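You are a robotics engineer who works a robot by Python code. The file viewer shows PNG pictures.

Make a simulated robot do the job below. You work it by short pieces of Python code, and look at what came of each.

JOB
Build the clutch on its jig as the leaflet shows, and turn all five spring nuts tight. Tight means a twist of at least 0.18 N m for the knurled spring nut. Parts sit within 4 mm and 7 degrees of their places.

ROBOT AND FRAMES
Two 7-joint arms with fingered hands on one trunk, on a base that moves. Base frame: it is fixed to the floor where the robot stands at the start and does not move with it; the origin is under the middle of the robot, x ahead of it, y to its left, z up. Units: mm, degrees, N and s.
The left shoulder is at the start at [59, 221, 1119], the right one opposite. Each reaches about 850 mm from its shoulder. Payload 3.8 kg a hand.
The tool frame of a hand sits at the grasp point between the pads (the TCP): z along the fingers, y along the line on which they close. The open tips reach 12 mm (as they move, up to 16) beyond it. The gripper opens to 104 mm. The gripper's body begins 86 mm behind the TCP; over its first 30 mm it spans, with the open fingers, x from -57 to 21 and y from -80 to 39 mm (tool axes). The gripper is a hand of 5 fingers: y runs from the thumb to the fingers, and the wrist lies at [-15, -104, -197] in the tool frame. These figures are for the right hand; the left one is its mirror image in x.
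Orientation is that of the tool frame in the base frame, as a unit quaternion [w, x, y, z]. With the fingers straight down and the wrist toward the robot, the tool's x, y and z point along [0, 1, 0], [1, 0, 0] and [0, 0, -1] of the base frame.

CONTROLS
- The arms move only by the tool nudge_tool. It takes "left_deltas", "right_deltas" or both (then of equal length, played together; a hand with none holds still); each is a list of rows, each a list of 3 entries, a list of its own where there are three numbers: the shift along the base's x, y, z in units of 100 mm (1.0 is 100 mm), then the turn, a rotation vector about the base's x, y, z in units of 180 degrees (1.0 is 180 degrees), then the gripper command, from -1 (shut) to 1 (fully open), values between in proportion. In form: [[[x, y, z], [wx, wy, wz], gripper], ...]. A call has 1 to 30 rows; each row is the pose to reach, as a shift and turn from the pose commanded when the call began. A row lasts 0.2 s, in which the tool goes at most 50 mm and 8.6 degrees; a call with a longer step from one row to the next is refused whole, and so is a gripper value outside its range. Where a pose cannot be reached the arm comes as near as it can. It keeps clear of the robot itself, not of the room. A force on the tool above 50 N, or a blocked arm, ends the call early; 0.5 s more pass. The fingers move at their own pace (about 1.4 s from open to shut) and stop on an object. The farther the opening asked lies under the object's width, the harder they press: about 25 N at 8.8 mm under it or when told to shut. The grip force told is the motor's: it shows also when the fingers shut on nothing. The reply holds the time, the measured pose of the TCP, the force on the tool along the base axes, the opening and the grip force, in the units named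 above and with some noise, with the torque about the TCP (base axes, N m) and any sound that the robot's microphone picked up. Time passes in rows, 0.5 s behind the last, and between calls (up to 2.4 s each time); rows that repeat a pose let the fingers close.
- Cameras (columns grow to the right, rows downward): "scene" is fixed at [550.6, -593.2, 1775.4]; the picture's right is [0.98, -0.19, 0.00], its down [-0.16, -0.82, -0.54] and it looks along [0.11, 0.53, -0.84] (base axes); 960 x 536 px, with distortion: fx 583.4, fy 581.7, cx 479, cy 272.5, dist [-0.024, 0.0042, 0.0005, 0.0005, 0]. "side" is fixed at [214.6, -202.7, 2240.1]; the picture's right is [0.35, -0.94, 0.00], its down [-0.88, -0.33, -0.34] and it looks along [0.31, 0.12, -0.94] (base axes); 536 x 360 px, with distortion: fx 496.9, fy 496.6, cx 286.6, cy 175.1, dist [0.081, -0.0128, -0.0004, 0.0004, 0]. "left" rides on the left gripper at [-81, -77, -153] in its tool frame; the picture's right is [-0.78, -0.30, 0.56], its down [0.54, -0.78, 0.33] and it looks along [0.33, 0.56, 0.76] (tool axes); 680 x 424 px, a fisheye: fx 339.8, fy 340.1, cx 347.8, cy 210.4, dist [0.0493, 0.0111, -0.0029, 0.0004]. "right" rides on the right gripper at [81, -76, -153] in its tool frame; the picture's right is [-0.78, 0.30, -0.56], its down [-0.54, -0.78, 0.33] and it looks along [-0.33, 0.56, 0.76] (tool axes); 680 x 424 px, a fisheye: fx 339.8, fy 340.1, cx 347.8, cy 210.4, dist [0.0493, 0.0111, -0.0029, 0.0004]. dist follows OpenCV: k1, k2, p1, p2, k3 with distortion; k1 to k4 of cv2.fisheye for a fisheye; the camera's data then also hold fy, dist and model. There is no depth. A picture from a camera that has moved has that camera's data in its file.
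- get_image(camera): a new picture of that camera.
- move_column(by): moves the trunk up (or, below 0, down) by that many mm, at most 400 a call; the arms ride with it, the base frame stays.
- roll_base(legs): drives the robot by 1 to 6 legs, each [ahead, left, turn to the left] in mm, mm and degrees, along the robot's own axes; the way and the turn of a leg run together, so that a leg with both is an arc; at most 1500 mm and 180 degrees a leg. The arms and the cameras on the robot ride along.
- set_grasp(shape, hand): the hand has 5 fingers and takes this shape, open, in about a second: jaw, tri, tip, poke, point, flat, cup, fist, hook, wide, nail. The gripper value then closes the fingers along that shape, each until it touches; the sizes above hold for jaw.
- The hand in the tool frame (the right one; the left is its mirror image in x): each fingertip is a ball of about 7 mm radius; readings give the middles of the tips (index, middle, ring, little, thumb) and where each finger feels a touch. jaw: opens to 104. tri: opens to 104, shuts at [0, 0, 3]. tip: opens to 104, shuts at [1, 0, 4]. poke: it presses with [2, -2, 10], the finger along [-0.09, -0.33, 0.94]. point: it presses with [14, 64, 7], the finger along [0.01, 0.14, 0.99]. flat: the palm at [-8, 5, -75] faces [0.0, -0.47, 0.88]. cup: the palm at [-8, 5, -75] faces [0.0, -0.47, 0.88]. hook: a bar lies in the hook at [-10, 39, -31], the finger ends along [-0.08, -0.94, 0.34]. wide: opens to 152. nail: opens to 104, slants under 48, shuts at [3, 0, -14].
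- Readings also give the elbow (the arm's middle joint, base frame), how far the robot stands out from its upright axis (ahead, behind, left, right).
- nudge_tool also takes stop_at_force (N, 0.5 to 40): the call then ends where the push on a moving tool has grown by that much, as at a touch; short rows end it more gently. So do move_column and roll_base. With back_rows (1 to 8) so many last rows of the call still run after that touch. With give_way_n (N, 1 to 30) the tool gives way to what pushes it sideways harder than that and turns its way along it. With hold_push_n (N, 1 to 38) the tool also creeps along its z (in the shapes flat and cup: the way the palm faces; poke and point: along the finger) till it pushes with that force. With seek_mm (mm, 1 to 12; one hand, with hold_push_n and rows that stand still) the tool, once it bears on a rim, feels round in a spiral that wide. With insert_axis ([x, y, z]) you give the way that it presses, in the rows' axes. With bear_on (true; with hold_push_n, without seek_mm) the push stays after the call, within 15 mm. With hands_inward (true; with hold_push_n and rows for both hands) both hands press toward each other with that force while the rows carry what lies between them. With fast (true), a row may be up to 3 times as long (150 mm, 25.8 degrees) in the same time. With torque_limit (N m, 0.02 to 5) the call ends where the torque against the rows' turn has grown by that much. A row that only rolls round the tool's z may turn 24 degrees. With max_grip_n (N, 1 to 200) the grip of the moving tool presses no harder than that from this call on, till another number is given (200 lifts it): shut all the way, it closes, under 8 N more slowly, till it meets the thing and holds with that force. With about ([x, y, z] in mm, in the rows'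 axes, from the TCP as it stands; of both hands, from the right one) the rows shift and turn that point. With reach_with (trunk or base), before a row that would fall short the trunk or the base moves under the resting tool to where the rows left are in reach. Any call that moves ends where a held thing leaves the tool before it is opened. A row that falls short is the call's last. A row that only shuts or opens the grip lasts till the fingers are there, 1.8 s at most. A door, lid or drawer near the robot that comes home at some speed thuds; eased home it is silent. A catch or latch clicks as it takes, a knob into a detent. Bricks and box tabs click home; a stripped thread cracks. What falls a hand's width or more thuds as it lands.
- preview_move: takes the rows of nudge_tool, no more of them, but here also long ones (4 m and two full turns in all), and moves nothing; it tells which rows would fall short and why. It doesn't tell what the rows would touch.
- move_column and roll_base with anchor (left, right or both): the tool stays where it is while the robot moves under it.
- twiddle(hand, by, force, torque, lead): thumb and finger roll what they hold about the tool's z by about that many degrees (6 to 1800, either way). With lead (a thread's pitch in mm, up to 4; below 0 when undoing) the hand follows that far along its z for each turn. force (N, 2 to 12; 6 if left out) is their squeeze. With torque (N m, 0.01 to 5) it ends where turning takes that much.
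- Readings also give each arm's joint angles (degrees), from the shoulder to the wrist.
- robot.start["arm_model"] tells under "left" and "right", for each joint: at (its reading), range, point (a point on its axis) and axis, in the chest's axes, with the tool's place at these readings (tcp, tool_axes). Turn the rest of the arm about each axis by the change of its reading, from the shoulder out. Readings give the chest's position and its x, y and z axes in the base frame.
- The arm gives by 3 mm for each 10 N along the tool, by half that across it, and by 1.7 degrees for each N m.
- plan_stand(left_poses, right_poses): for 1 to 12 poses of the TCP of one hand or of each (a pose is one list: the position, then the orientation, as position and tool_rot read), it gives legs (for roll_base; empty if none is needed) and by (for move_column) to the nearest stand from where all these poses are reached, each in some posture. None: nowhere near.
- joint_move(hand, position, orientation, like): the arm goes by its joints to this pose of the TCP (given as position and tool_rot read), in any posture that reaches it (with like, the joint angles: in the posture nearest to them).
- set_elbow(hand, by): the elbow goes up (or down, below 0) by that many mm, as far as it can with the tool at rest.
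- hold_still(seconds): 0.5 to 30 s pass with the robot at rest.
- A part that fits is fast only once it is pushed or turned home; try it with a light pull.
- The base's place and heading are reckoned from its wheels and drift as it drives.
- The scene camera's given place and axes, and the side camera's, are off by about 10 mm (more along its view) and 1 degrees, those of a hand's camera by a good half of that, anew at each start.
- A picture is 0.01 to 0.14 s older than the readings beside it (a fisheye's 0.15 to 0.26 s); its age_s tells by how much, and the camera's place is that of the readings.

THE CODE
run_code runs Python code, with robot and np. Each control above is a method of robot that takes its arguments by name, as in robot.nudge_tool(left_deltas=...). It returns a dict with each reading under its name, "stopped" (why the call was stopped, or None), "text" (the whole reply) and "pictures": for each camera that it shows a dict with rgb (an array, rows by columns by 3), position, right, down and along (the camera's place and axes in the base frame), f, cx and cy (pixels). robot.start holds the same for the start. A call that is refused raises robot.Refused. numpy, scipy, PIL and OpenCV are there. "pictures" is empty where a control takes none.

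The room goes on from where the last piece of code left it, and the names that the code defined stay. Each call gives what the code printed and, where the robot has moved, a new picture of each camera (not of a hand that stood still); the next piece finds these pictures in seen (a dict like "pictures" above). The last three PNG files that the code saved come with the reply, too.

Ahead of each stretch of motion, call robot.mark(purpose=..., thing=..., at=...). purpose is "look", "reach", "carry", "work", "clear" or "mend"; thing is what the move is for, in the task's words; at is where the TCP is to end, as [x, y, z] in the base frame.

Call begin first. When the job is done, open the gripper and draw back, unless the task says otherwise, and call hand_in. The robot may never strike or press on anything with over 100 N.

Request:
begin()

```text
The code runs in /workdir/runs/start0.
clock: 0.0
left_position: [544.9, 132.4, 1152.2]
left_tool_rot: [-0.001, 0.706, 0.708, -0.001]
left_force: [0.3, -0.2, -0.5]
left_moment: [-0.01, -0.01, 0.0]
left_width: 103.6
left_grasp_force: 0.0
left_shape: jaw
left_fingertips: [[-5.9, 58.0, 2.9], [11.2, 58.1, 4.2], [28.6, 60.5, -0.6], [42.6, 57.1, -18.7], [0.2, -59.1, 1.6]]
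left_joint angles: [92.9, 28.2, -40.1, 98.4, 52.1, -115.2, 44.2]
left_elbow: [323.2, 341.1, 1111.5]
right_position: [442.9, -398.7, 1131.2]
right_tool_rot: [0.0, 0.707, 0.707, 0.002]
right_force: [0.9, 0.2, 0.2]
right_moment: [0.05, -0.01, 0.01]
right_width: 103.5
right_grasp_force: 0.1
right_shape: jaw
right_fingertips: [[5.9, 57.4, 3.1], [-10.9, 59.5, 4.4], [-27.7, 59.1, 0.0], [-42.6, 57.3, -19.1], [-0.4, -58.8, 1.5]]
right_joint angles: [55.1, 73.5, 1.0, 111.6, 77.9, -104.5, 21.0]
right_elbow: [136.3, -498.0, 1082.6]
trunk travel left (down, up): [-200.0, 256.0]
robot x, y, heading: [0.7, -0.2, -0.2]
stands out: [621.0, 316.0, 420.0, 573.0]
chest position: [20.7, -0.2, 1125.6]
chest axes: [[0.9851, 0.0, -0.1722], [0.0, 1.0, 0.0001], [0.1722, -0.0001, 0.9851]]
at 0 s; pictures: scene, right, left, side
```

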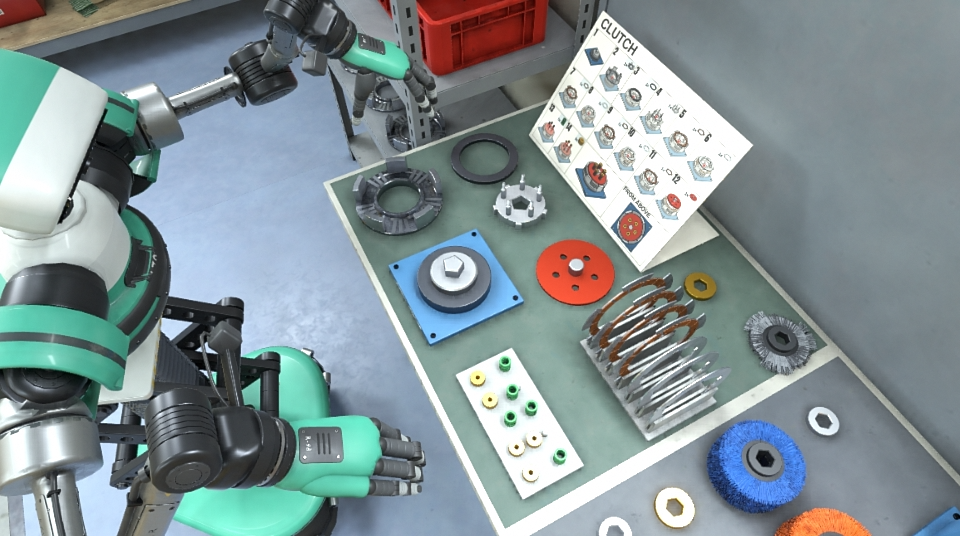

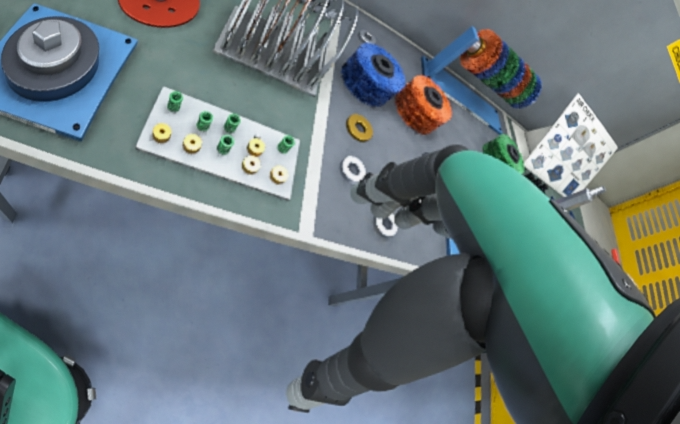

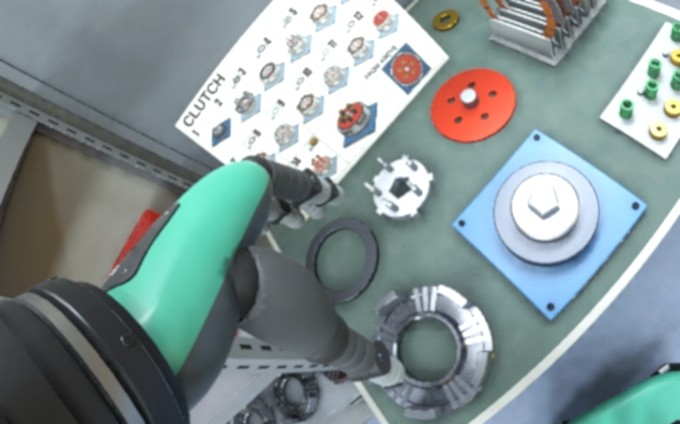

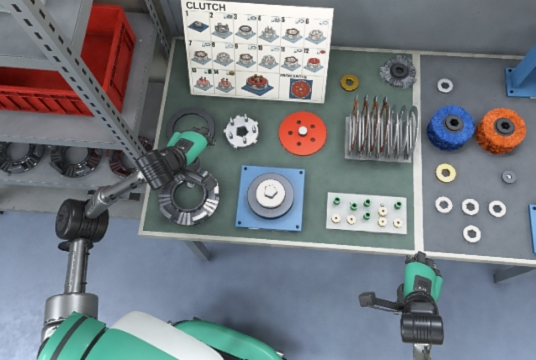

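```python
import cv2, json
from PIL import Image
print(robot.start.keys())
P=robot.start['pictures']
for k,v in P.items():
    print(k,{a:(b if a!='rgb' else b.shape) for a,b in v.items()})
print(robot.start['arm_model'])
def crop(rgb,x0,y0,x1,y1,s,name):
    im=Image.fromarray(np.asarray(rgb)[y0:y1,x0:x1].astype(np.uint8))
    im=im.resize((int((x1-x0)*s),int((y1-y0)*s)),Image.LANCZOS); im.save(name); return im
crop(P['scene']['rgb'],520,0,770,280,5,'a.png')
crop(P['side']['rgb'],170,0,345,110,8,'b.png')
crop(P['left']['rgb'],170,0,460,200,5,'c.png')
```

```text
dict_keys(['stopped', 'text', 'clock', 'left_position', 'left_tool_rot', 'left_force', 'left_moment', 'left_width', 'left_grasp_force', 'left_shape', 'left_fingertips', 'left_joint angles', 'left_elbow', 'right_position', 'right_tool_rot', 'right_force', 'right_moment', 'right_width', 'right_grasp_force', 'right_shape', 'right_fingertips', 'right_joint angles', 'right_elbow', 'trunk travel left (down, up)', 'robot x, y, heading', 'stands out', 'chest position', 'chest axes', 'pictures', 'arm_model'])
scene {'position': array([ 550.6, -593.2, 1775.4]), 'right': array([ 0.9809, -0.1943,  0.    ]), 'down': array([-0.1633, -0.8242, -0.5423]), 'along': array([ 0.1054,  0.532 , -0.8402]), 'f': 583.4, 'cx': 479.0, 'cy': 272.5, 'fy': 581.7, 'dist': array([-0.024 ,  0.0042,  0.0005,  0.0005,  0.    ]), 'model': 'radial', 'age_s': 0.118, 'rgb': (536, 960, 3)}
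right {'position': array([ 368.3, -317.2, 1284.7]), 'right': array([ 0.2958, -0.7761,  0.5569]), 'down': array([-0.7769, -0.5348, -0.3324]), 'along': array([ 0.5559, -0.3344, -0.7611]), 'f': 339.8, 'cx': 347.8, 'cy': 210.4, 'fy': 340.1, 'dist': array([ 0.0493,  0.0111, -0.0029,  0.0004]), 'model': 'fisheye', 'age_s': 0.251, 'rgb': (424, 680, 3)}
left {'position': array([ 468.8,   50.1, 1306.2]), 'right': array([-0.2975, -0.7767, -0.5552]), 'down': array([-0.7773,  0.5346, -0.3315]), 'along': array([ 0.5543,  0.333 , -0.7629]), 'f': 339.8, 'cx': 347.8, 'cy': 210.4, 'fy': 340.1, 'dist': array([ 0.0493,  0.0111, -0.0029,  0.0004]), 'model': 'fisheye', 'age_s': 0.175, 'rgb': (424, 680, 3)}
side {'position': array([ 214.6, -202.7, 2240.1]), 'right': array([ 0.349 , -0.9371,  0.    ]), 'down': array([-0.8829, -0.3287, -0.3353]), 'along': array([ 0.3143,  0.117 , -0.9421]), 'f': 496.9, 'cx': 286.6, 'cy': 175.1, 'fy': 496.6, 'dist': array([ 0.081 , -0.0128, -0.0004,  0.0004,  0.    ]), 'model': 'radial', 'age_s': 0.109, 'rgb': (360, 536, 3)}
{'left': {'at': [92.9, 28.19, -40.09, 98.39, 52.13, -115.17, 44.23], 'range': [[-66.0, 170.0], [-23.0, 147.0], [-147.0, 147.0], [2.0, 144.0], [-164.0, 164.0], [-115.0, 115.0], [-172.0, 172.0]], 'point': [[39.7, 152.2, 0.2], [39.7, 221.2, 0.2], [116.8, 262.6, 4.1], [304.5, 342.3, 36.3], [345.5, 287.5, 121.2], [375.3, 146.9, 291.8], [415.4, 146.9, 254.2]], 'axis': [[0.0, -1.0, 0.0001], [-0.0508, 0.0001, 0.9987], [-0.8802, -0.4724, -0.0447], [0.3936, -0.6743, -0.6248], [-0.1337, 0.6305, -0.7646], [-0.4764, -0.7174, -0.5083], [-0.7297, 0.0, 0.6838]], 'slides': [False, False, False, False, False, False, False], 'tcp': [512.0, 131.9, 115.3], 'tool_axes': [[-0.0009, 1.0, -0.001], [0.9852, 0.0011, 0.1712], [0.1712, -0.0008, -0.9852]]}, 'right': {'at':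 [55.09, 73.52, 0.96, 111.57, 77.91, -104.52, 21.04], 'range': [[-66.0, 170.0], [-23.0, 147.0], [-147.0, 147.0], [2.0, 144.0], [-164.0, 164.0], [-115.0, 115.0], [-172.0, 172.0]], 'point': [[39.7, -152.0, 0.2], [39.7, -221.0, 0.2], [60.0, -305.0, -14.0], [124.1, -501.2, -22.6], [182.2, -491.1, 69.1], [279.0, -413.4, 254.4], [319.2, -413.4, 216.9]], 'axis': [[0.0, -1.0, 0.0001], [-0.5721, 0.0, -0.8202], [0.2326, -0.9589, -0.1622], [-0.796, -0.2836, 0.5348], [0.4342, 0.3481, 0.8308], [0.2458, -0.9331, 0.2625], [0.7301, 0.0, -0.6834]], 'slides': [False, False, False, False, False, False, False], 'tcp': [415.8, -398.5, 78.1], 'tool_axes': [[-0.0004, 1.0, -0.0004], [0.9851, 0.0005, 0.1718], [0.1718, -0.0003, -0.9851]]}}
at 0 s; pictures: a.png, b.png, c.png
```

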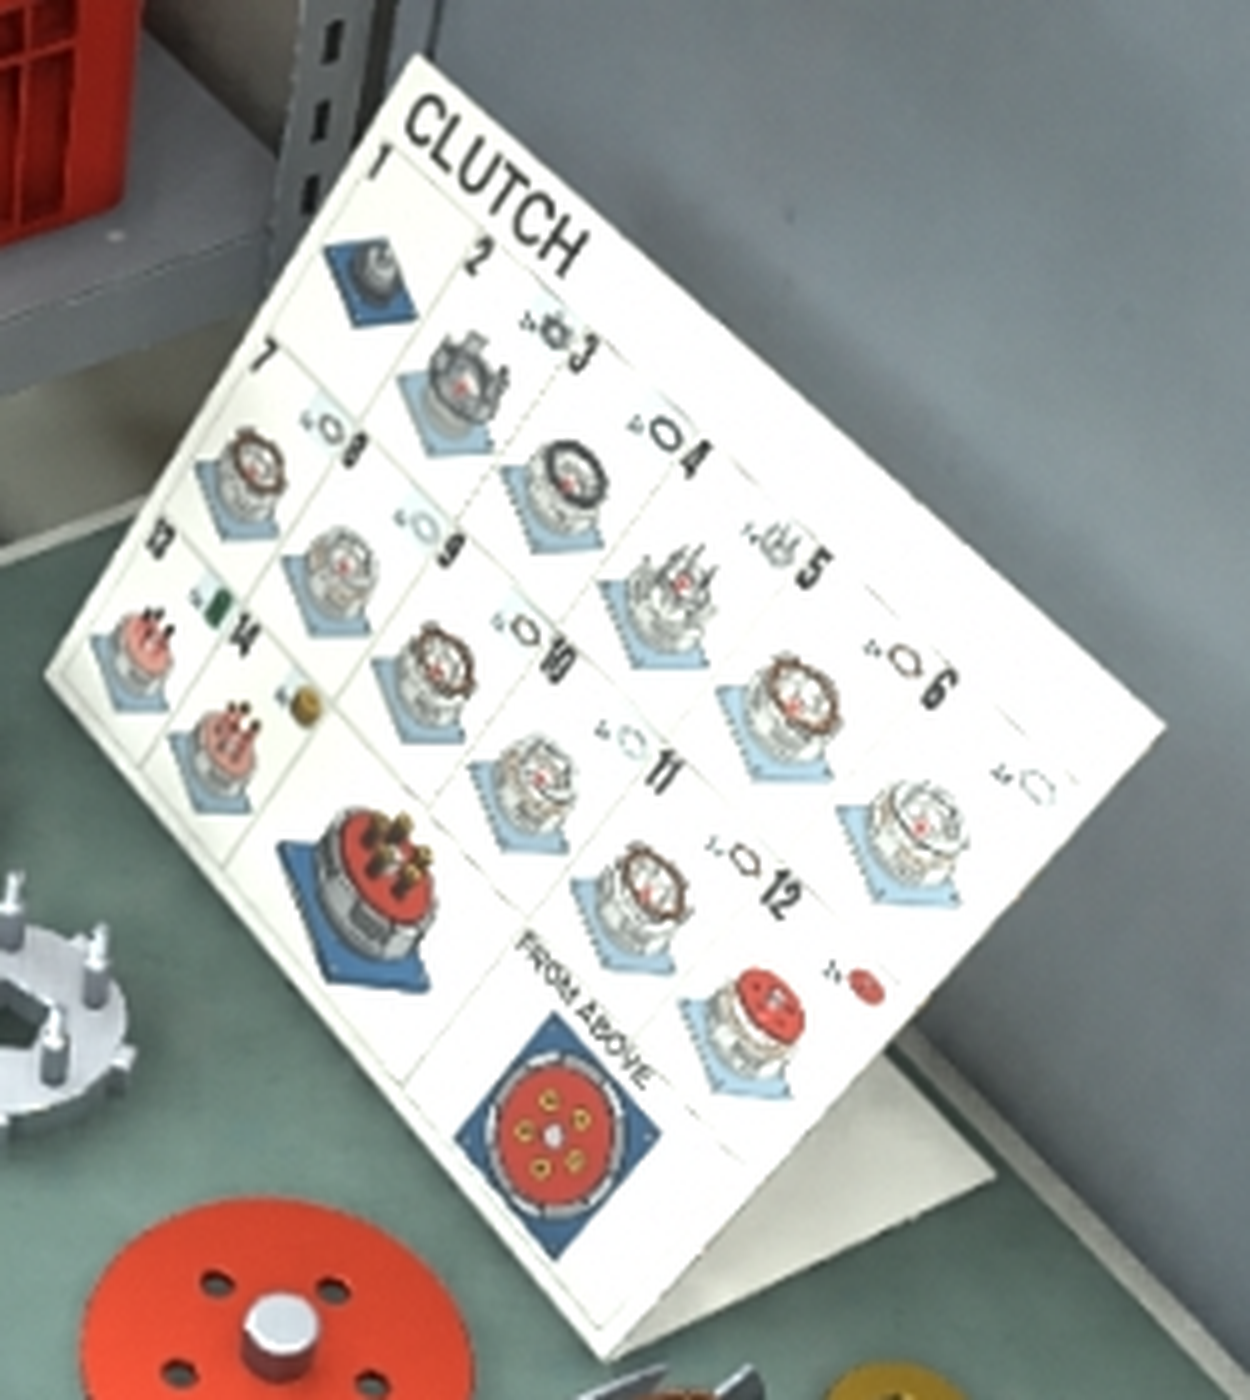

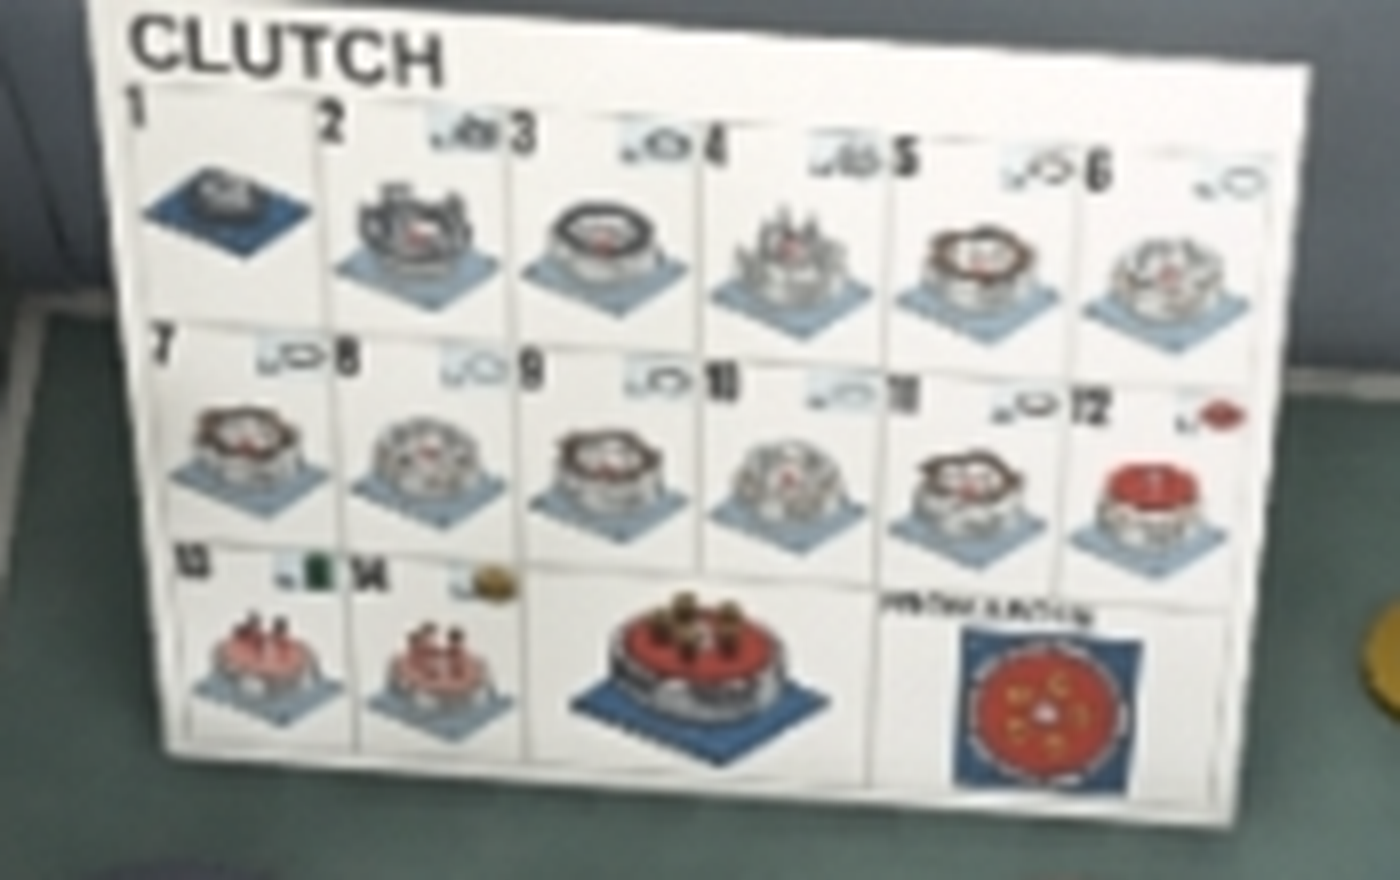

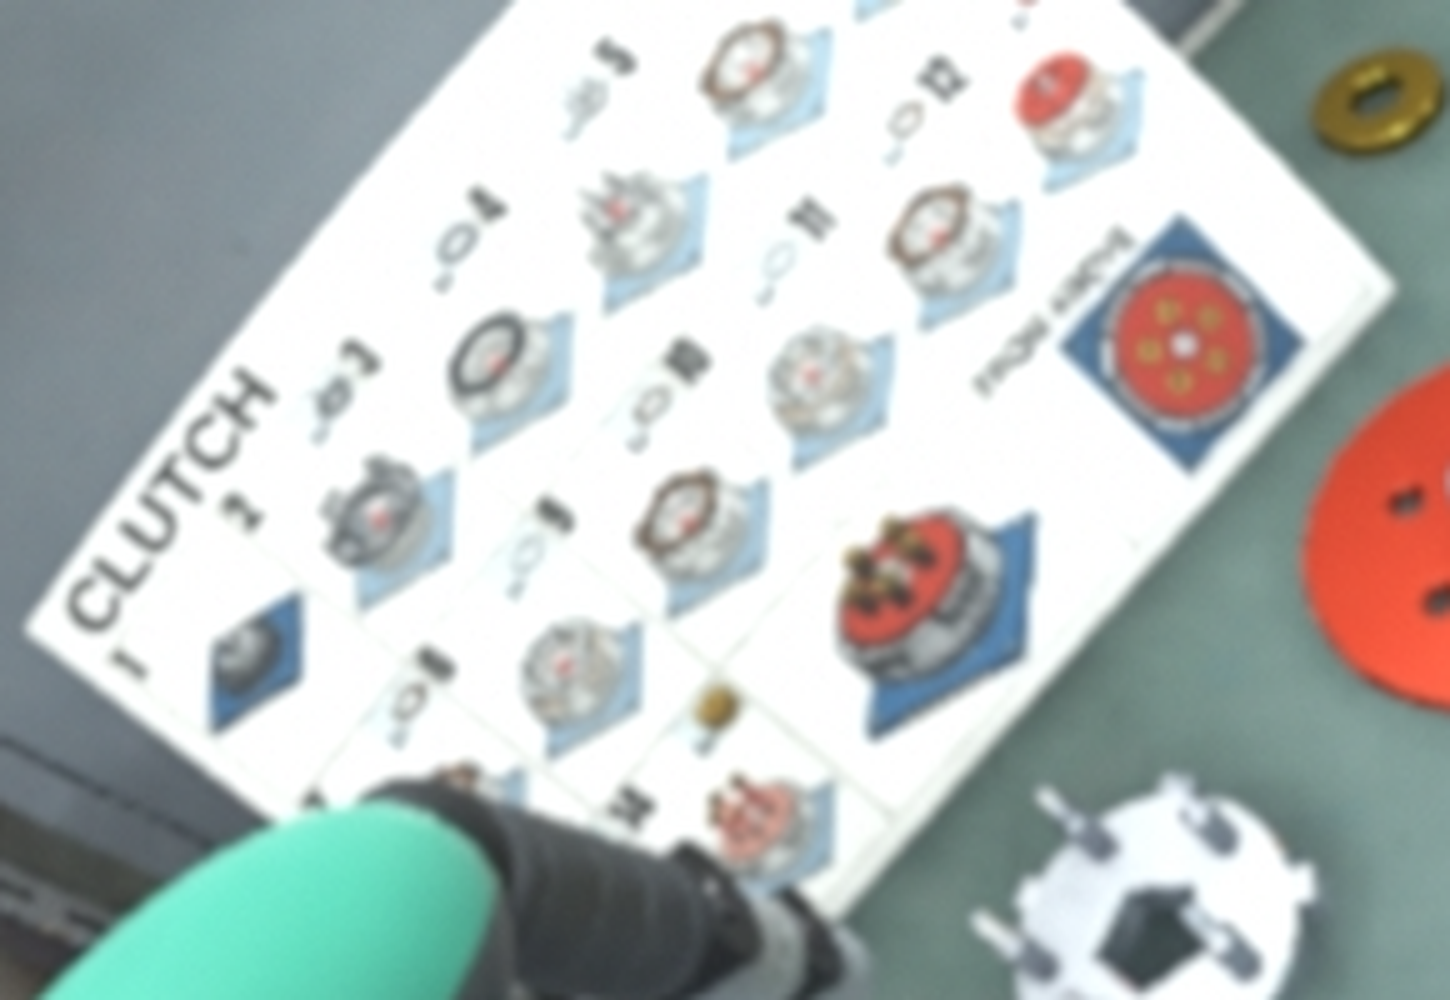

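```python
def avg(cam,n=8):
    L=[]
    for i in range(n):
        r=robot.get_image(camera=cam)
        p=r['pictures'][cam] if 'pictures' in r else r
        L.append(p['rgb'].astype(np.float32))
    q=dict(p); q['rgb']=np.clip(np.mean(L,0)+0.5,0,255).astype(np.uint8)
    return q
S0=avg('scene',10); D0=avg('side',10); L0=avg('left',10); R0=avg('right',10)
crop(S0['rgb'],340,120,630,350,5,'a.png')
crop(S0['rgb'],560,260,750,450,7,'b.png')
crop(S0['rgb'],445,335,600,510,7,'c.png')
print(robot.get_image(camera='side').keys())
```

```text
dict_keys(['stopped', 'text', 'taken', 'pictures'])
at 0 s; pictures: a.png, b.png, c.png
```

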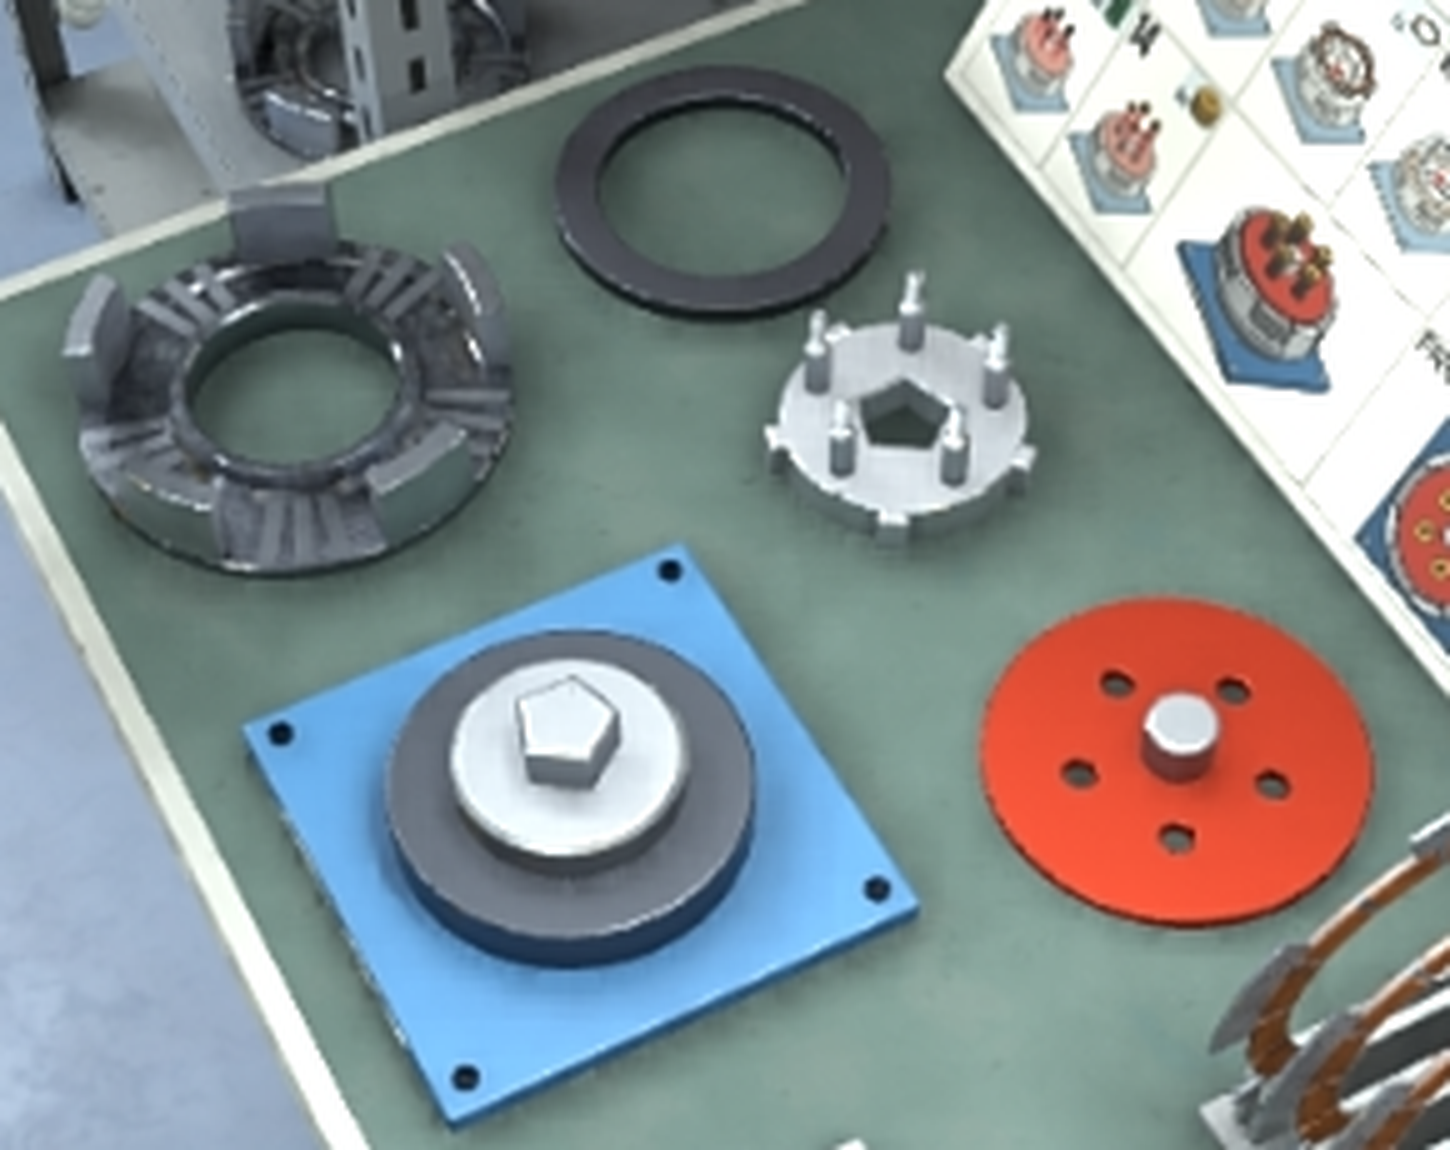

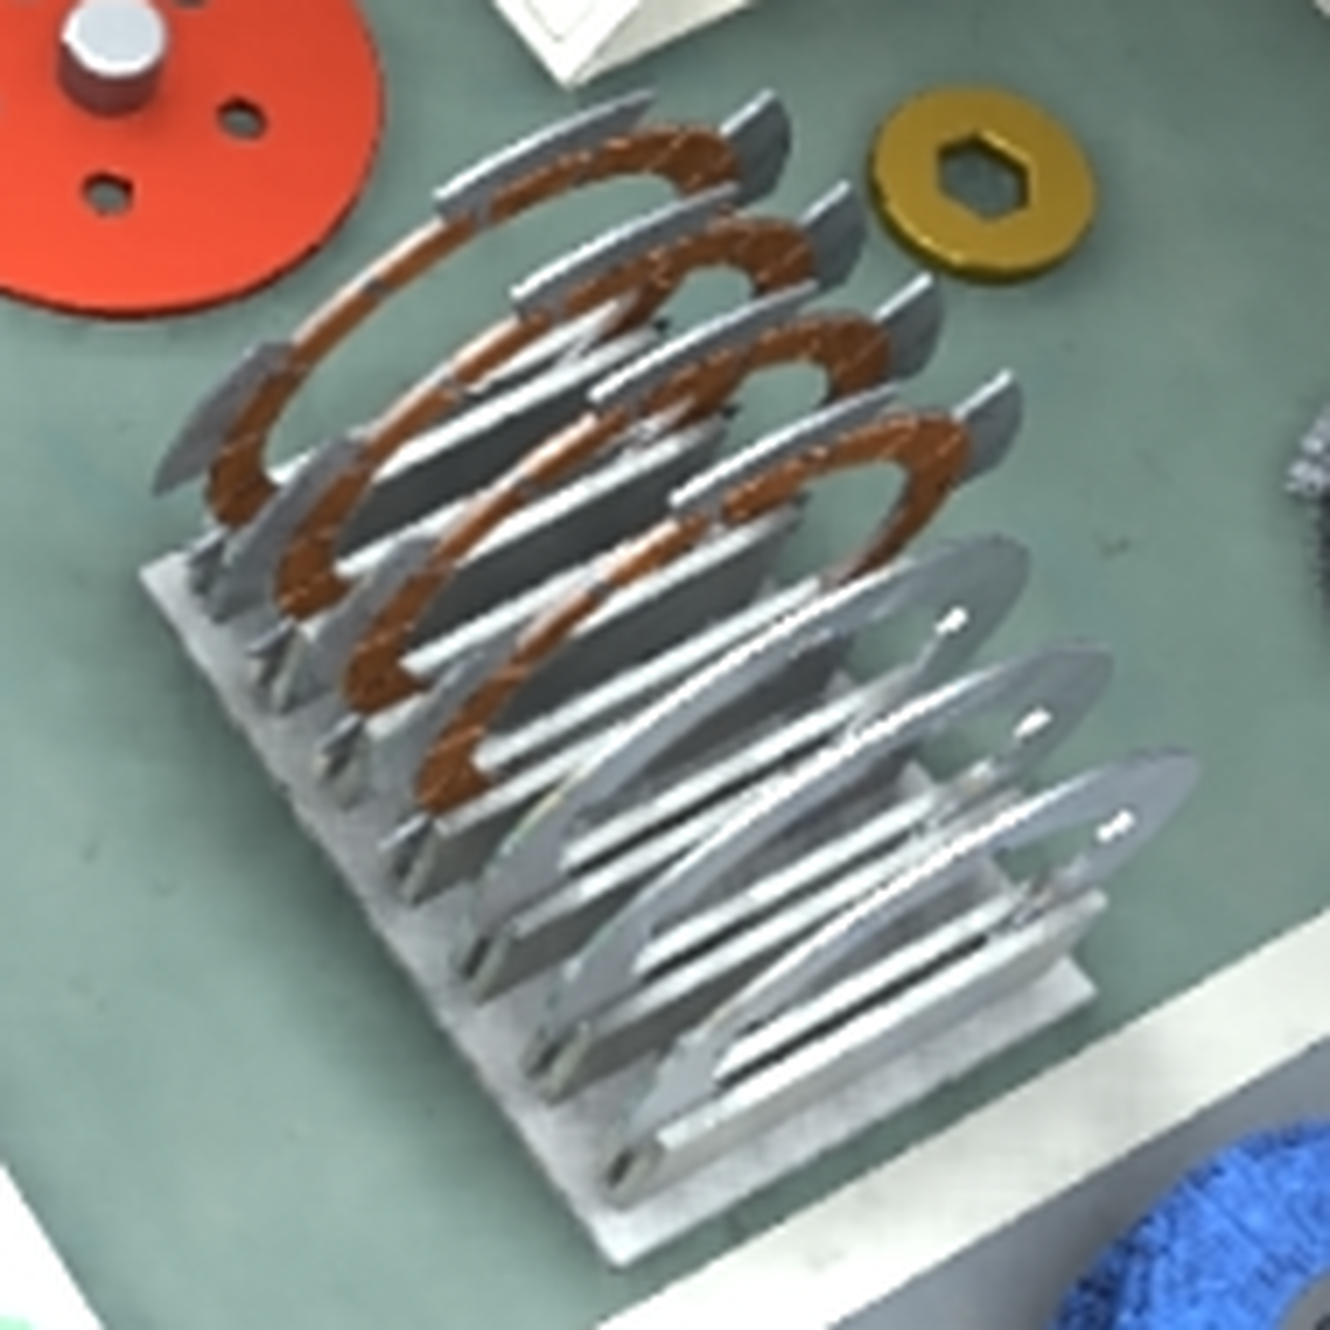

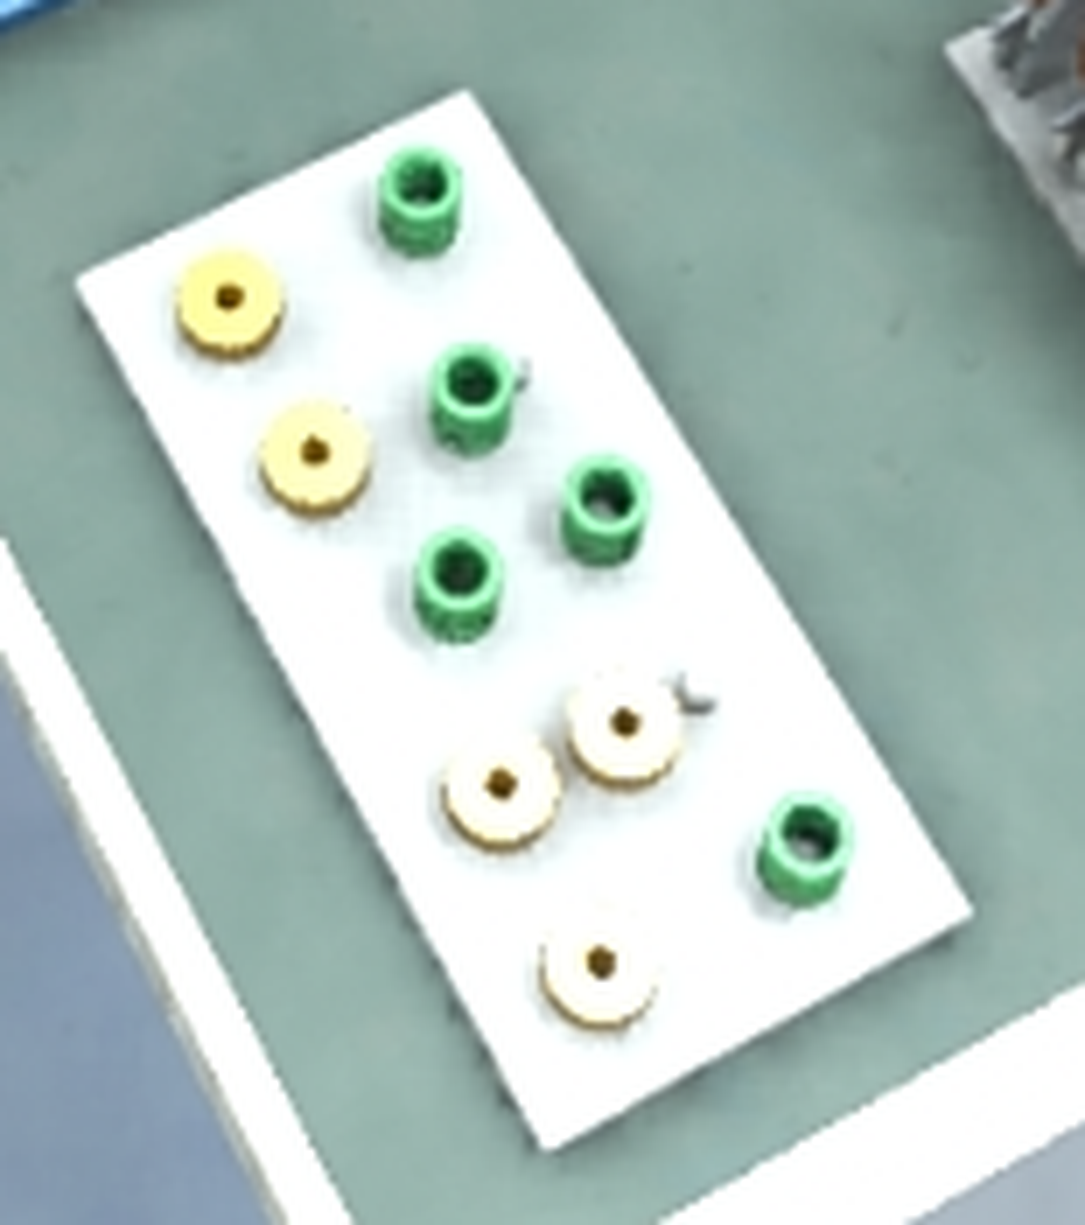

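```python
crop(D0['rgb'],140,50,440,250,5,'a.png')
crop(R0['rgb'],100,0,370,220,5.5,'b.png')
crop(L0['rgb'],290,50,680,424,3.6,'c.png')
```

```text
at 0 s; pictures: a.png, b.png, c.png
```

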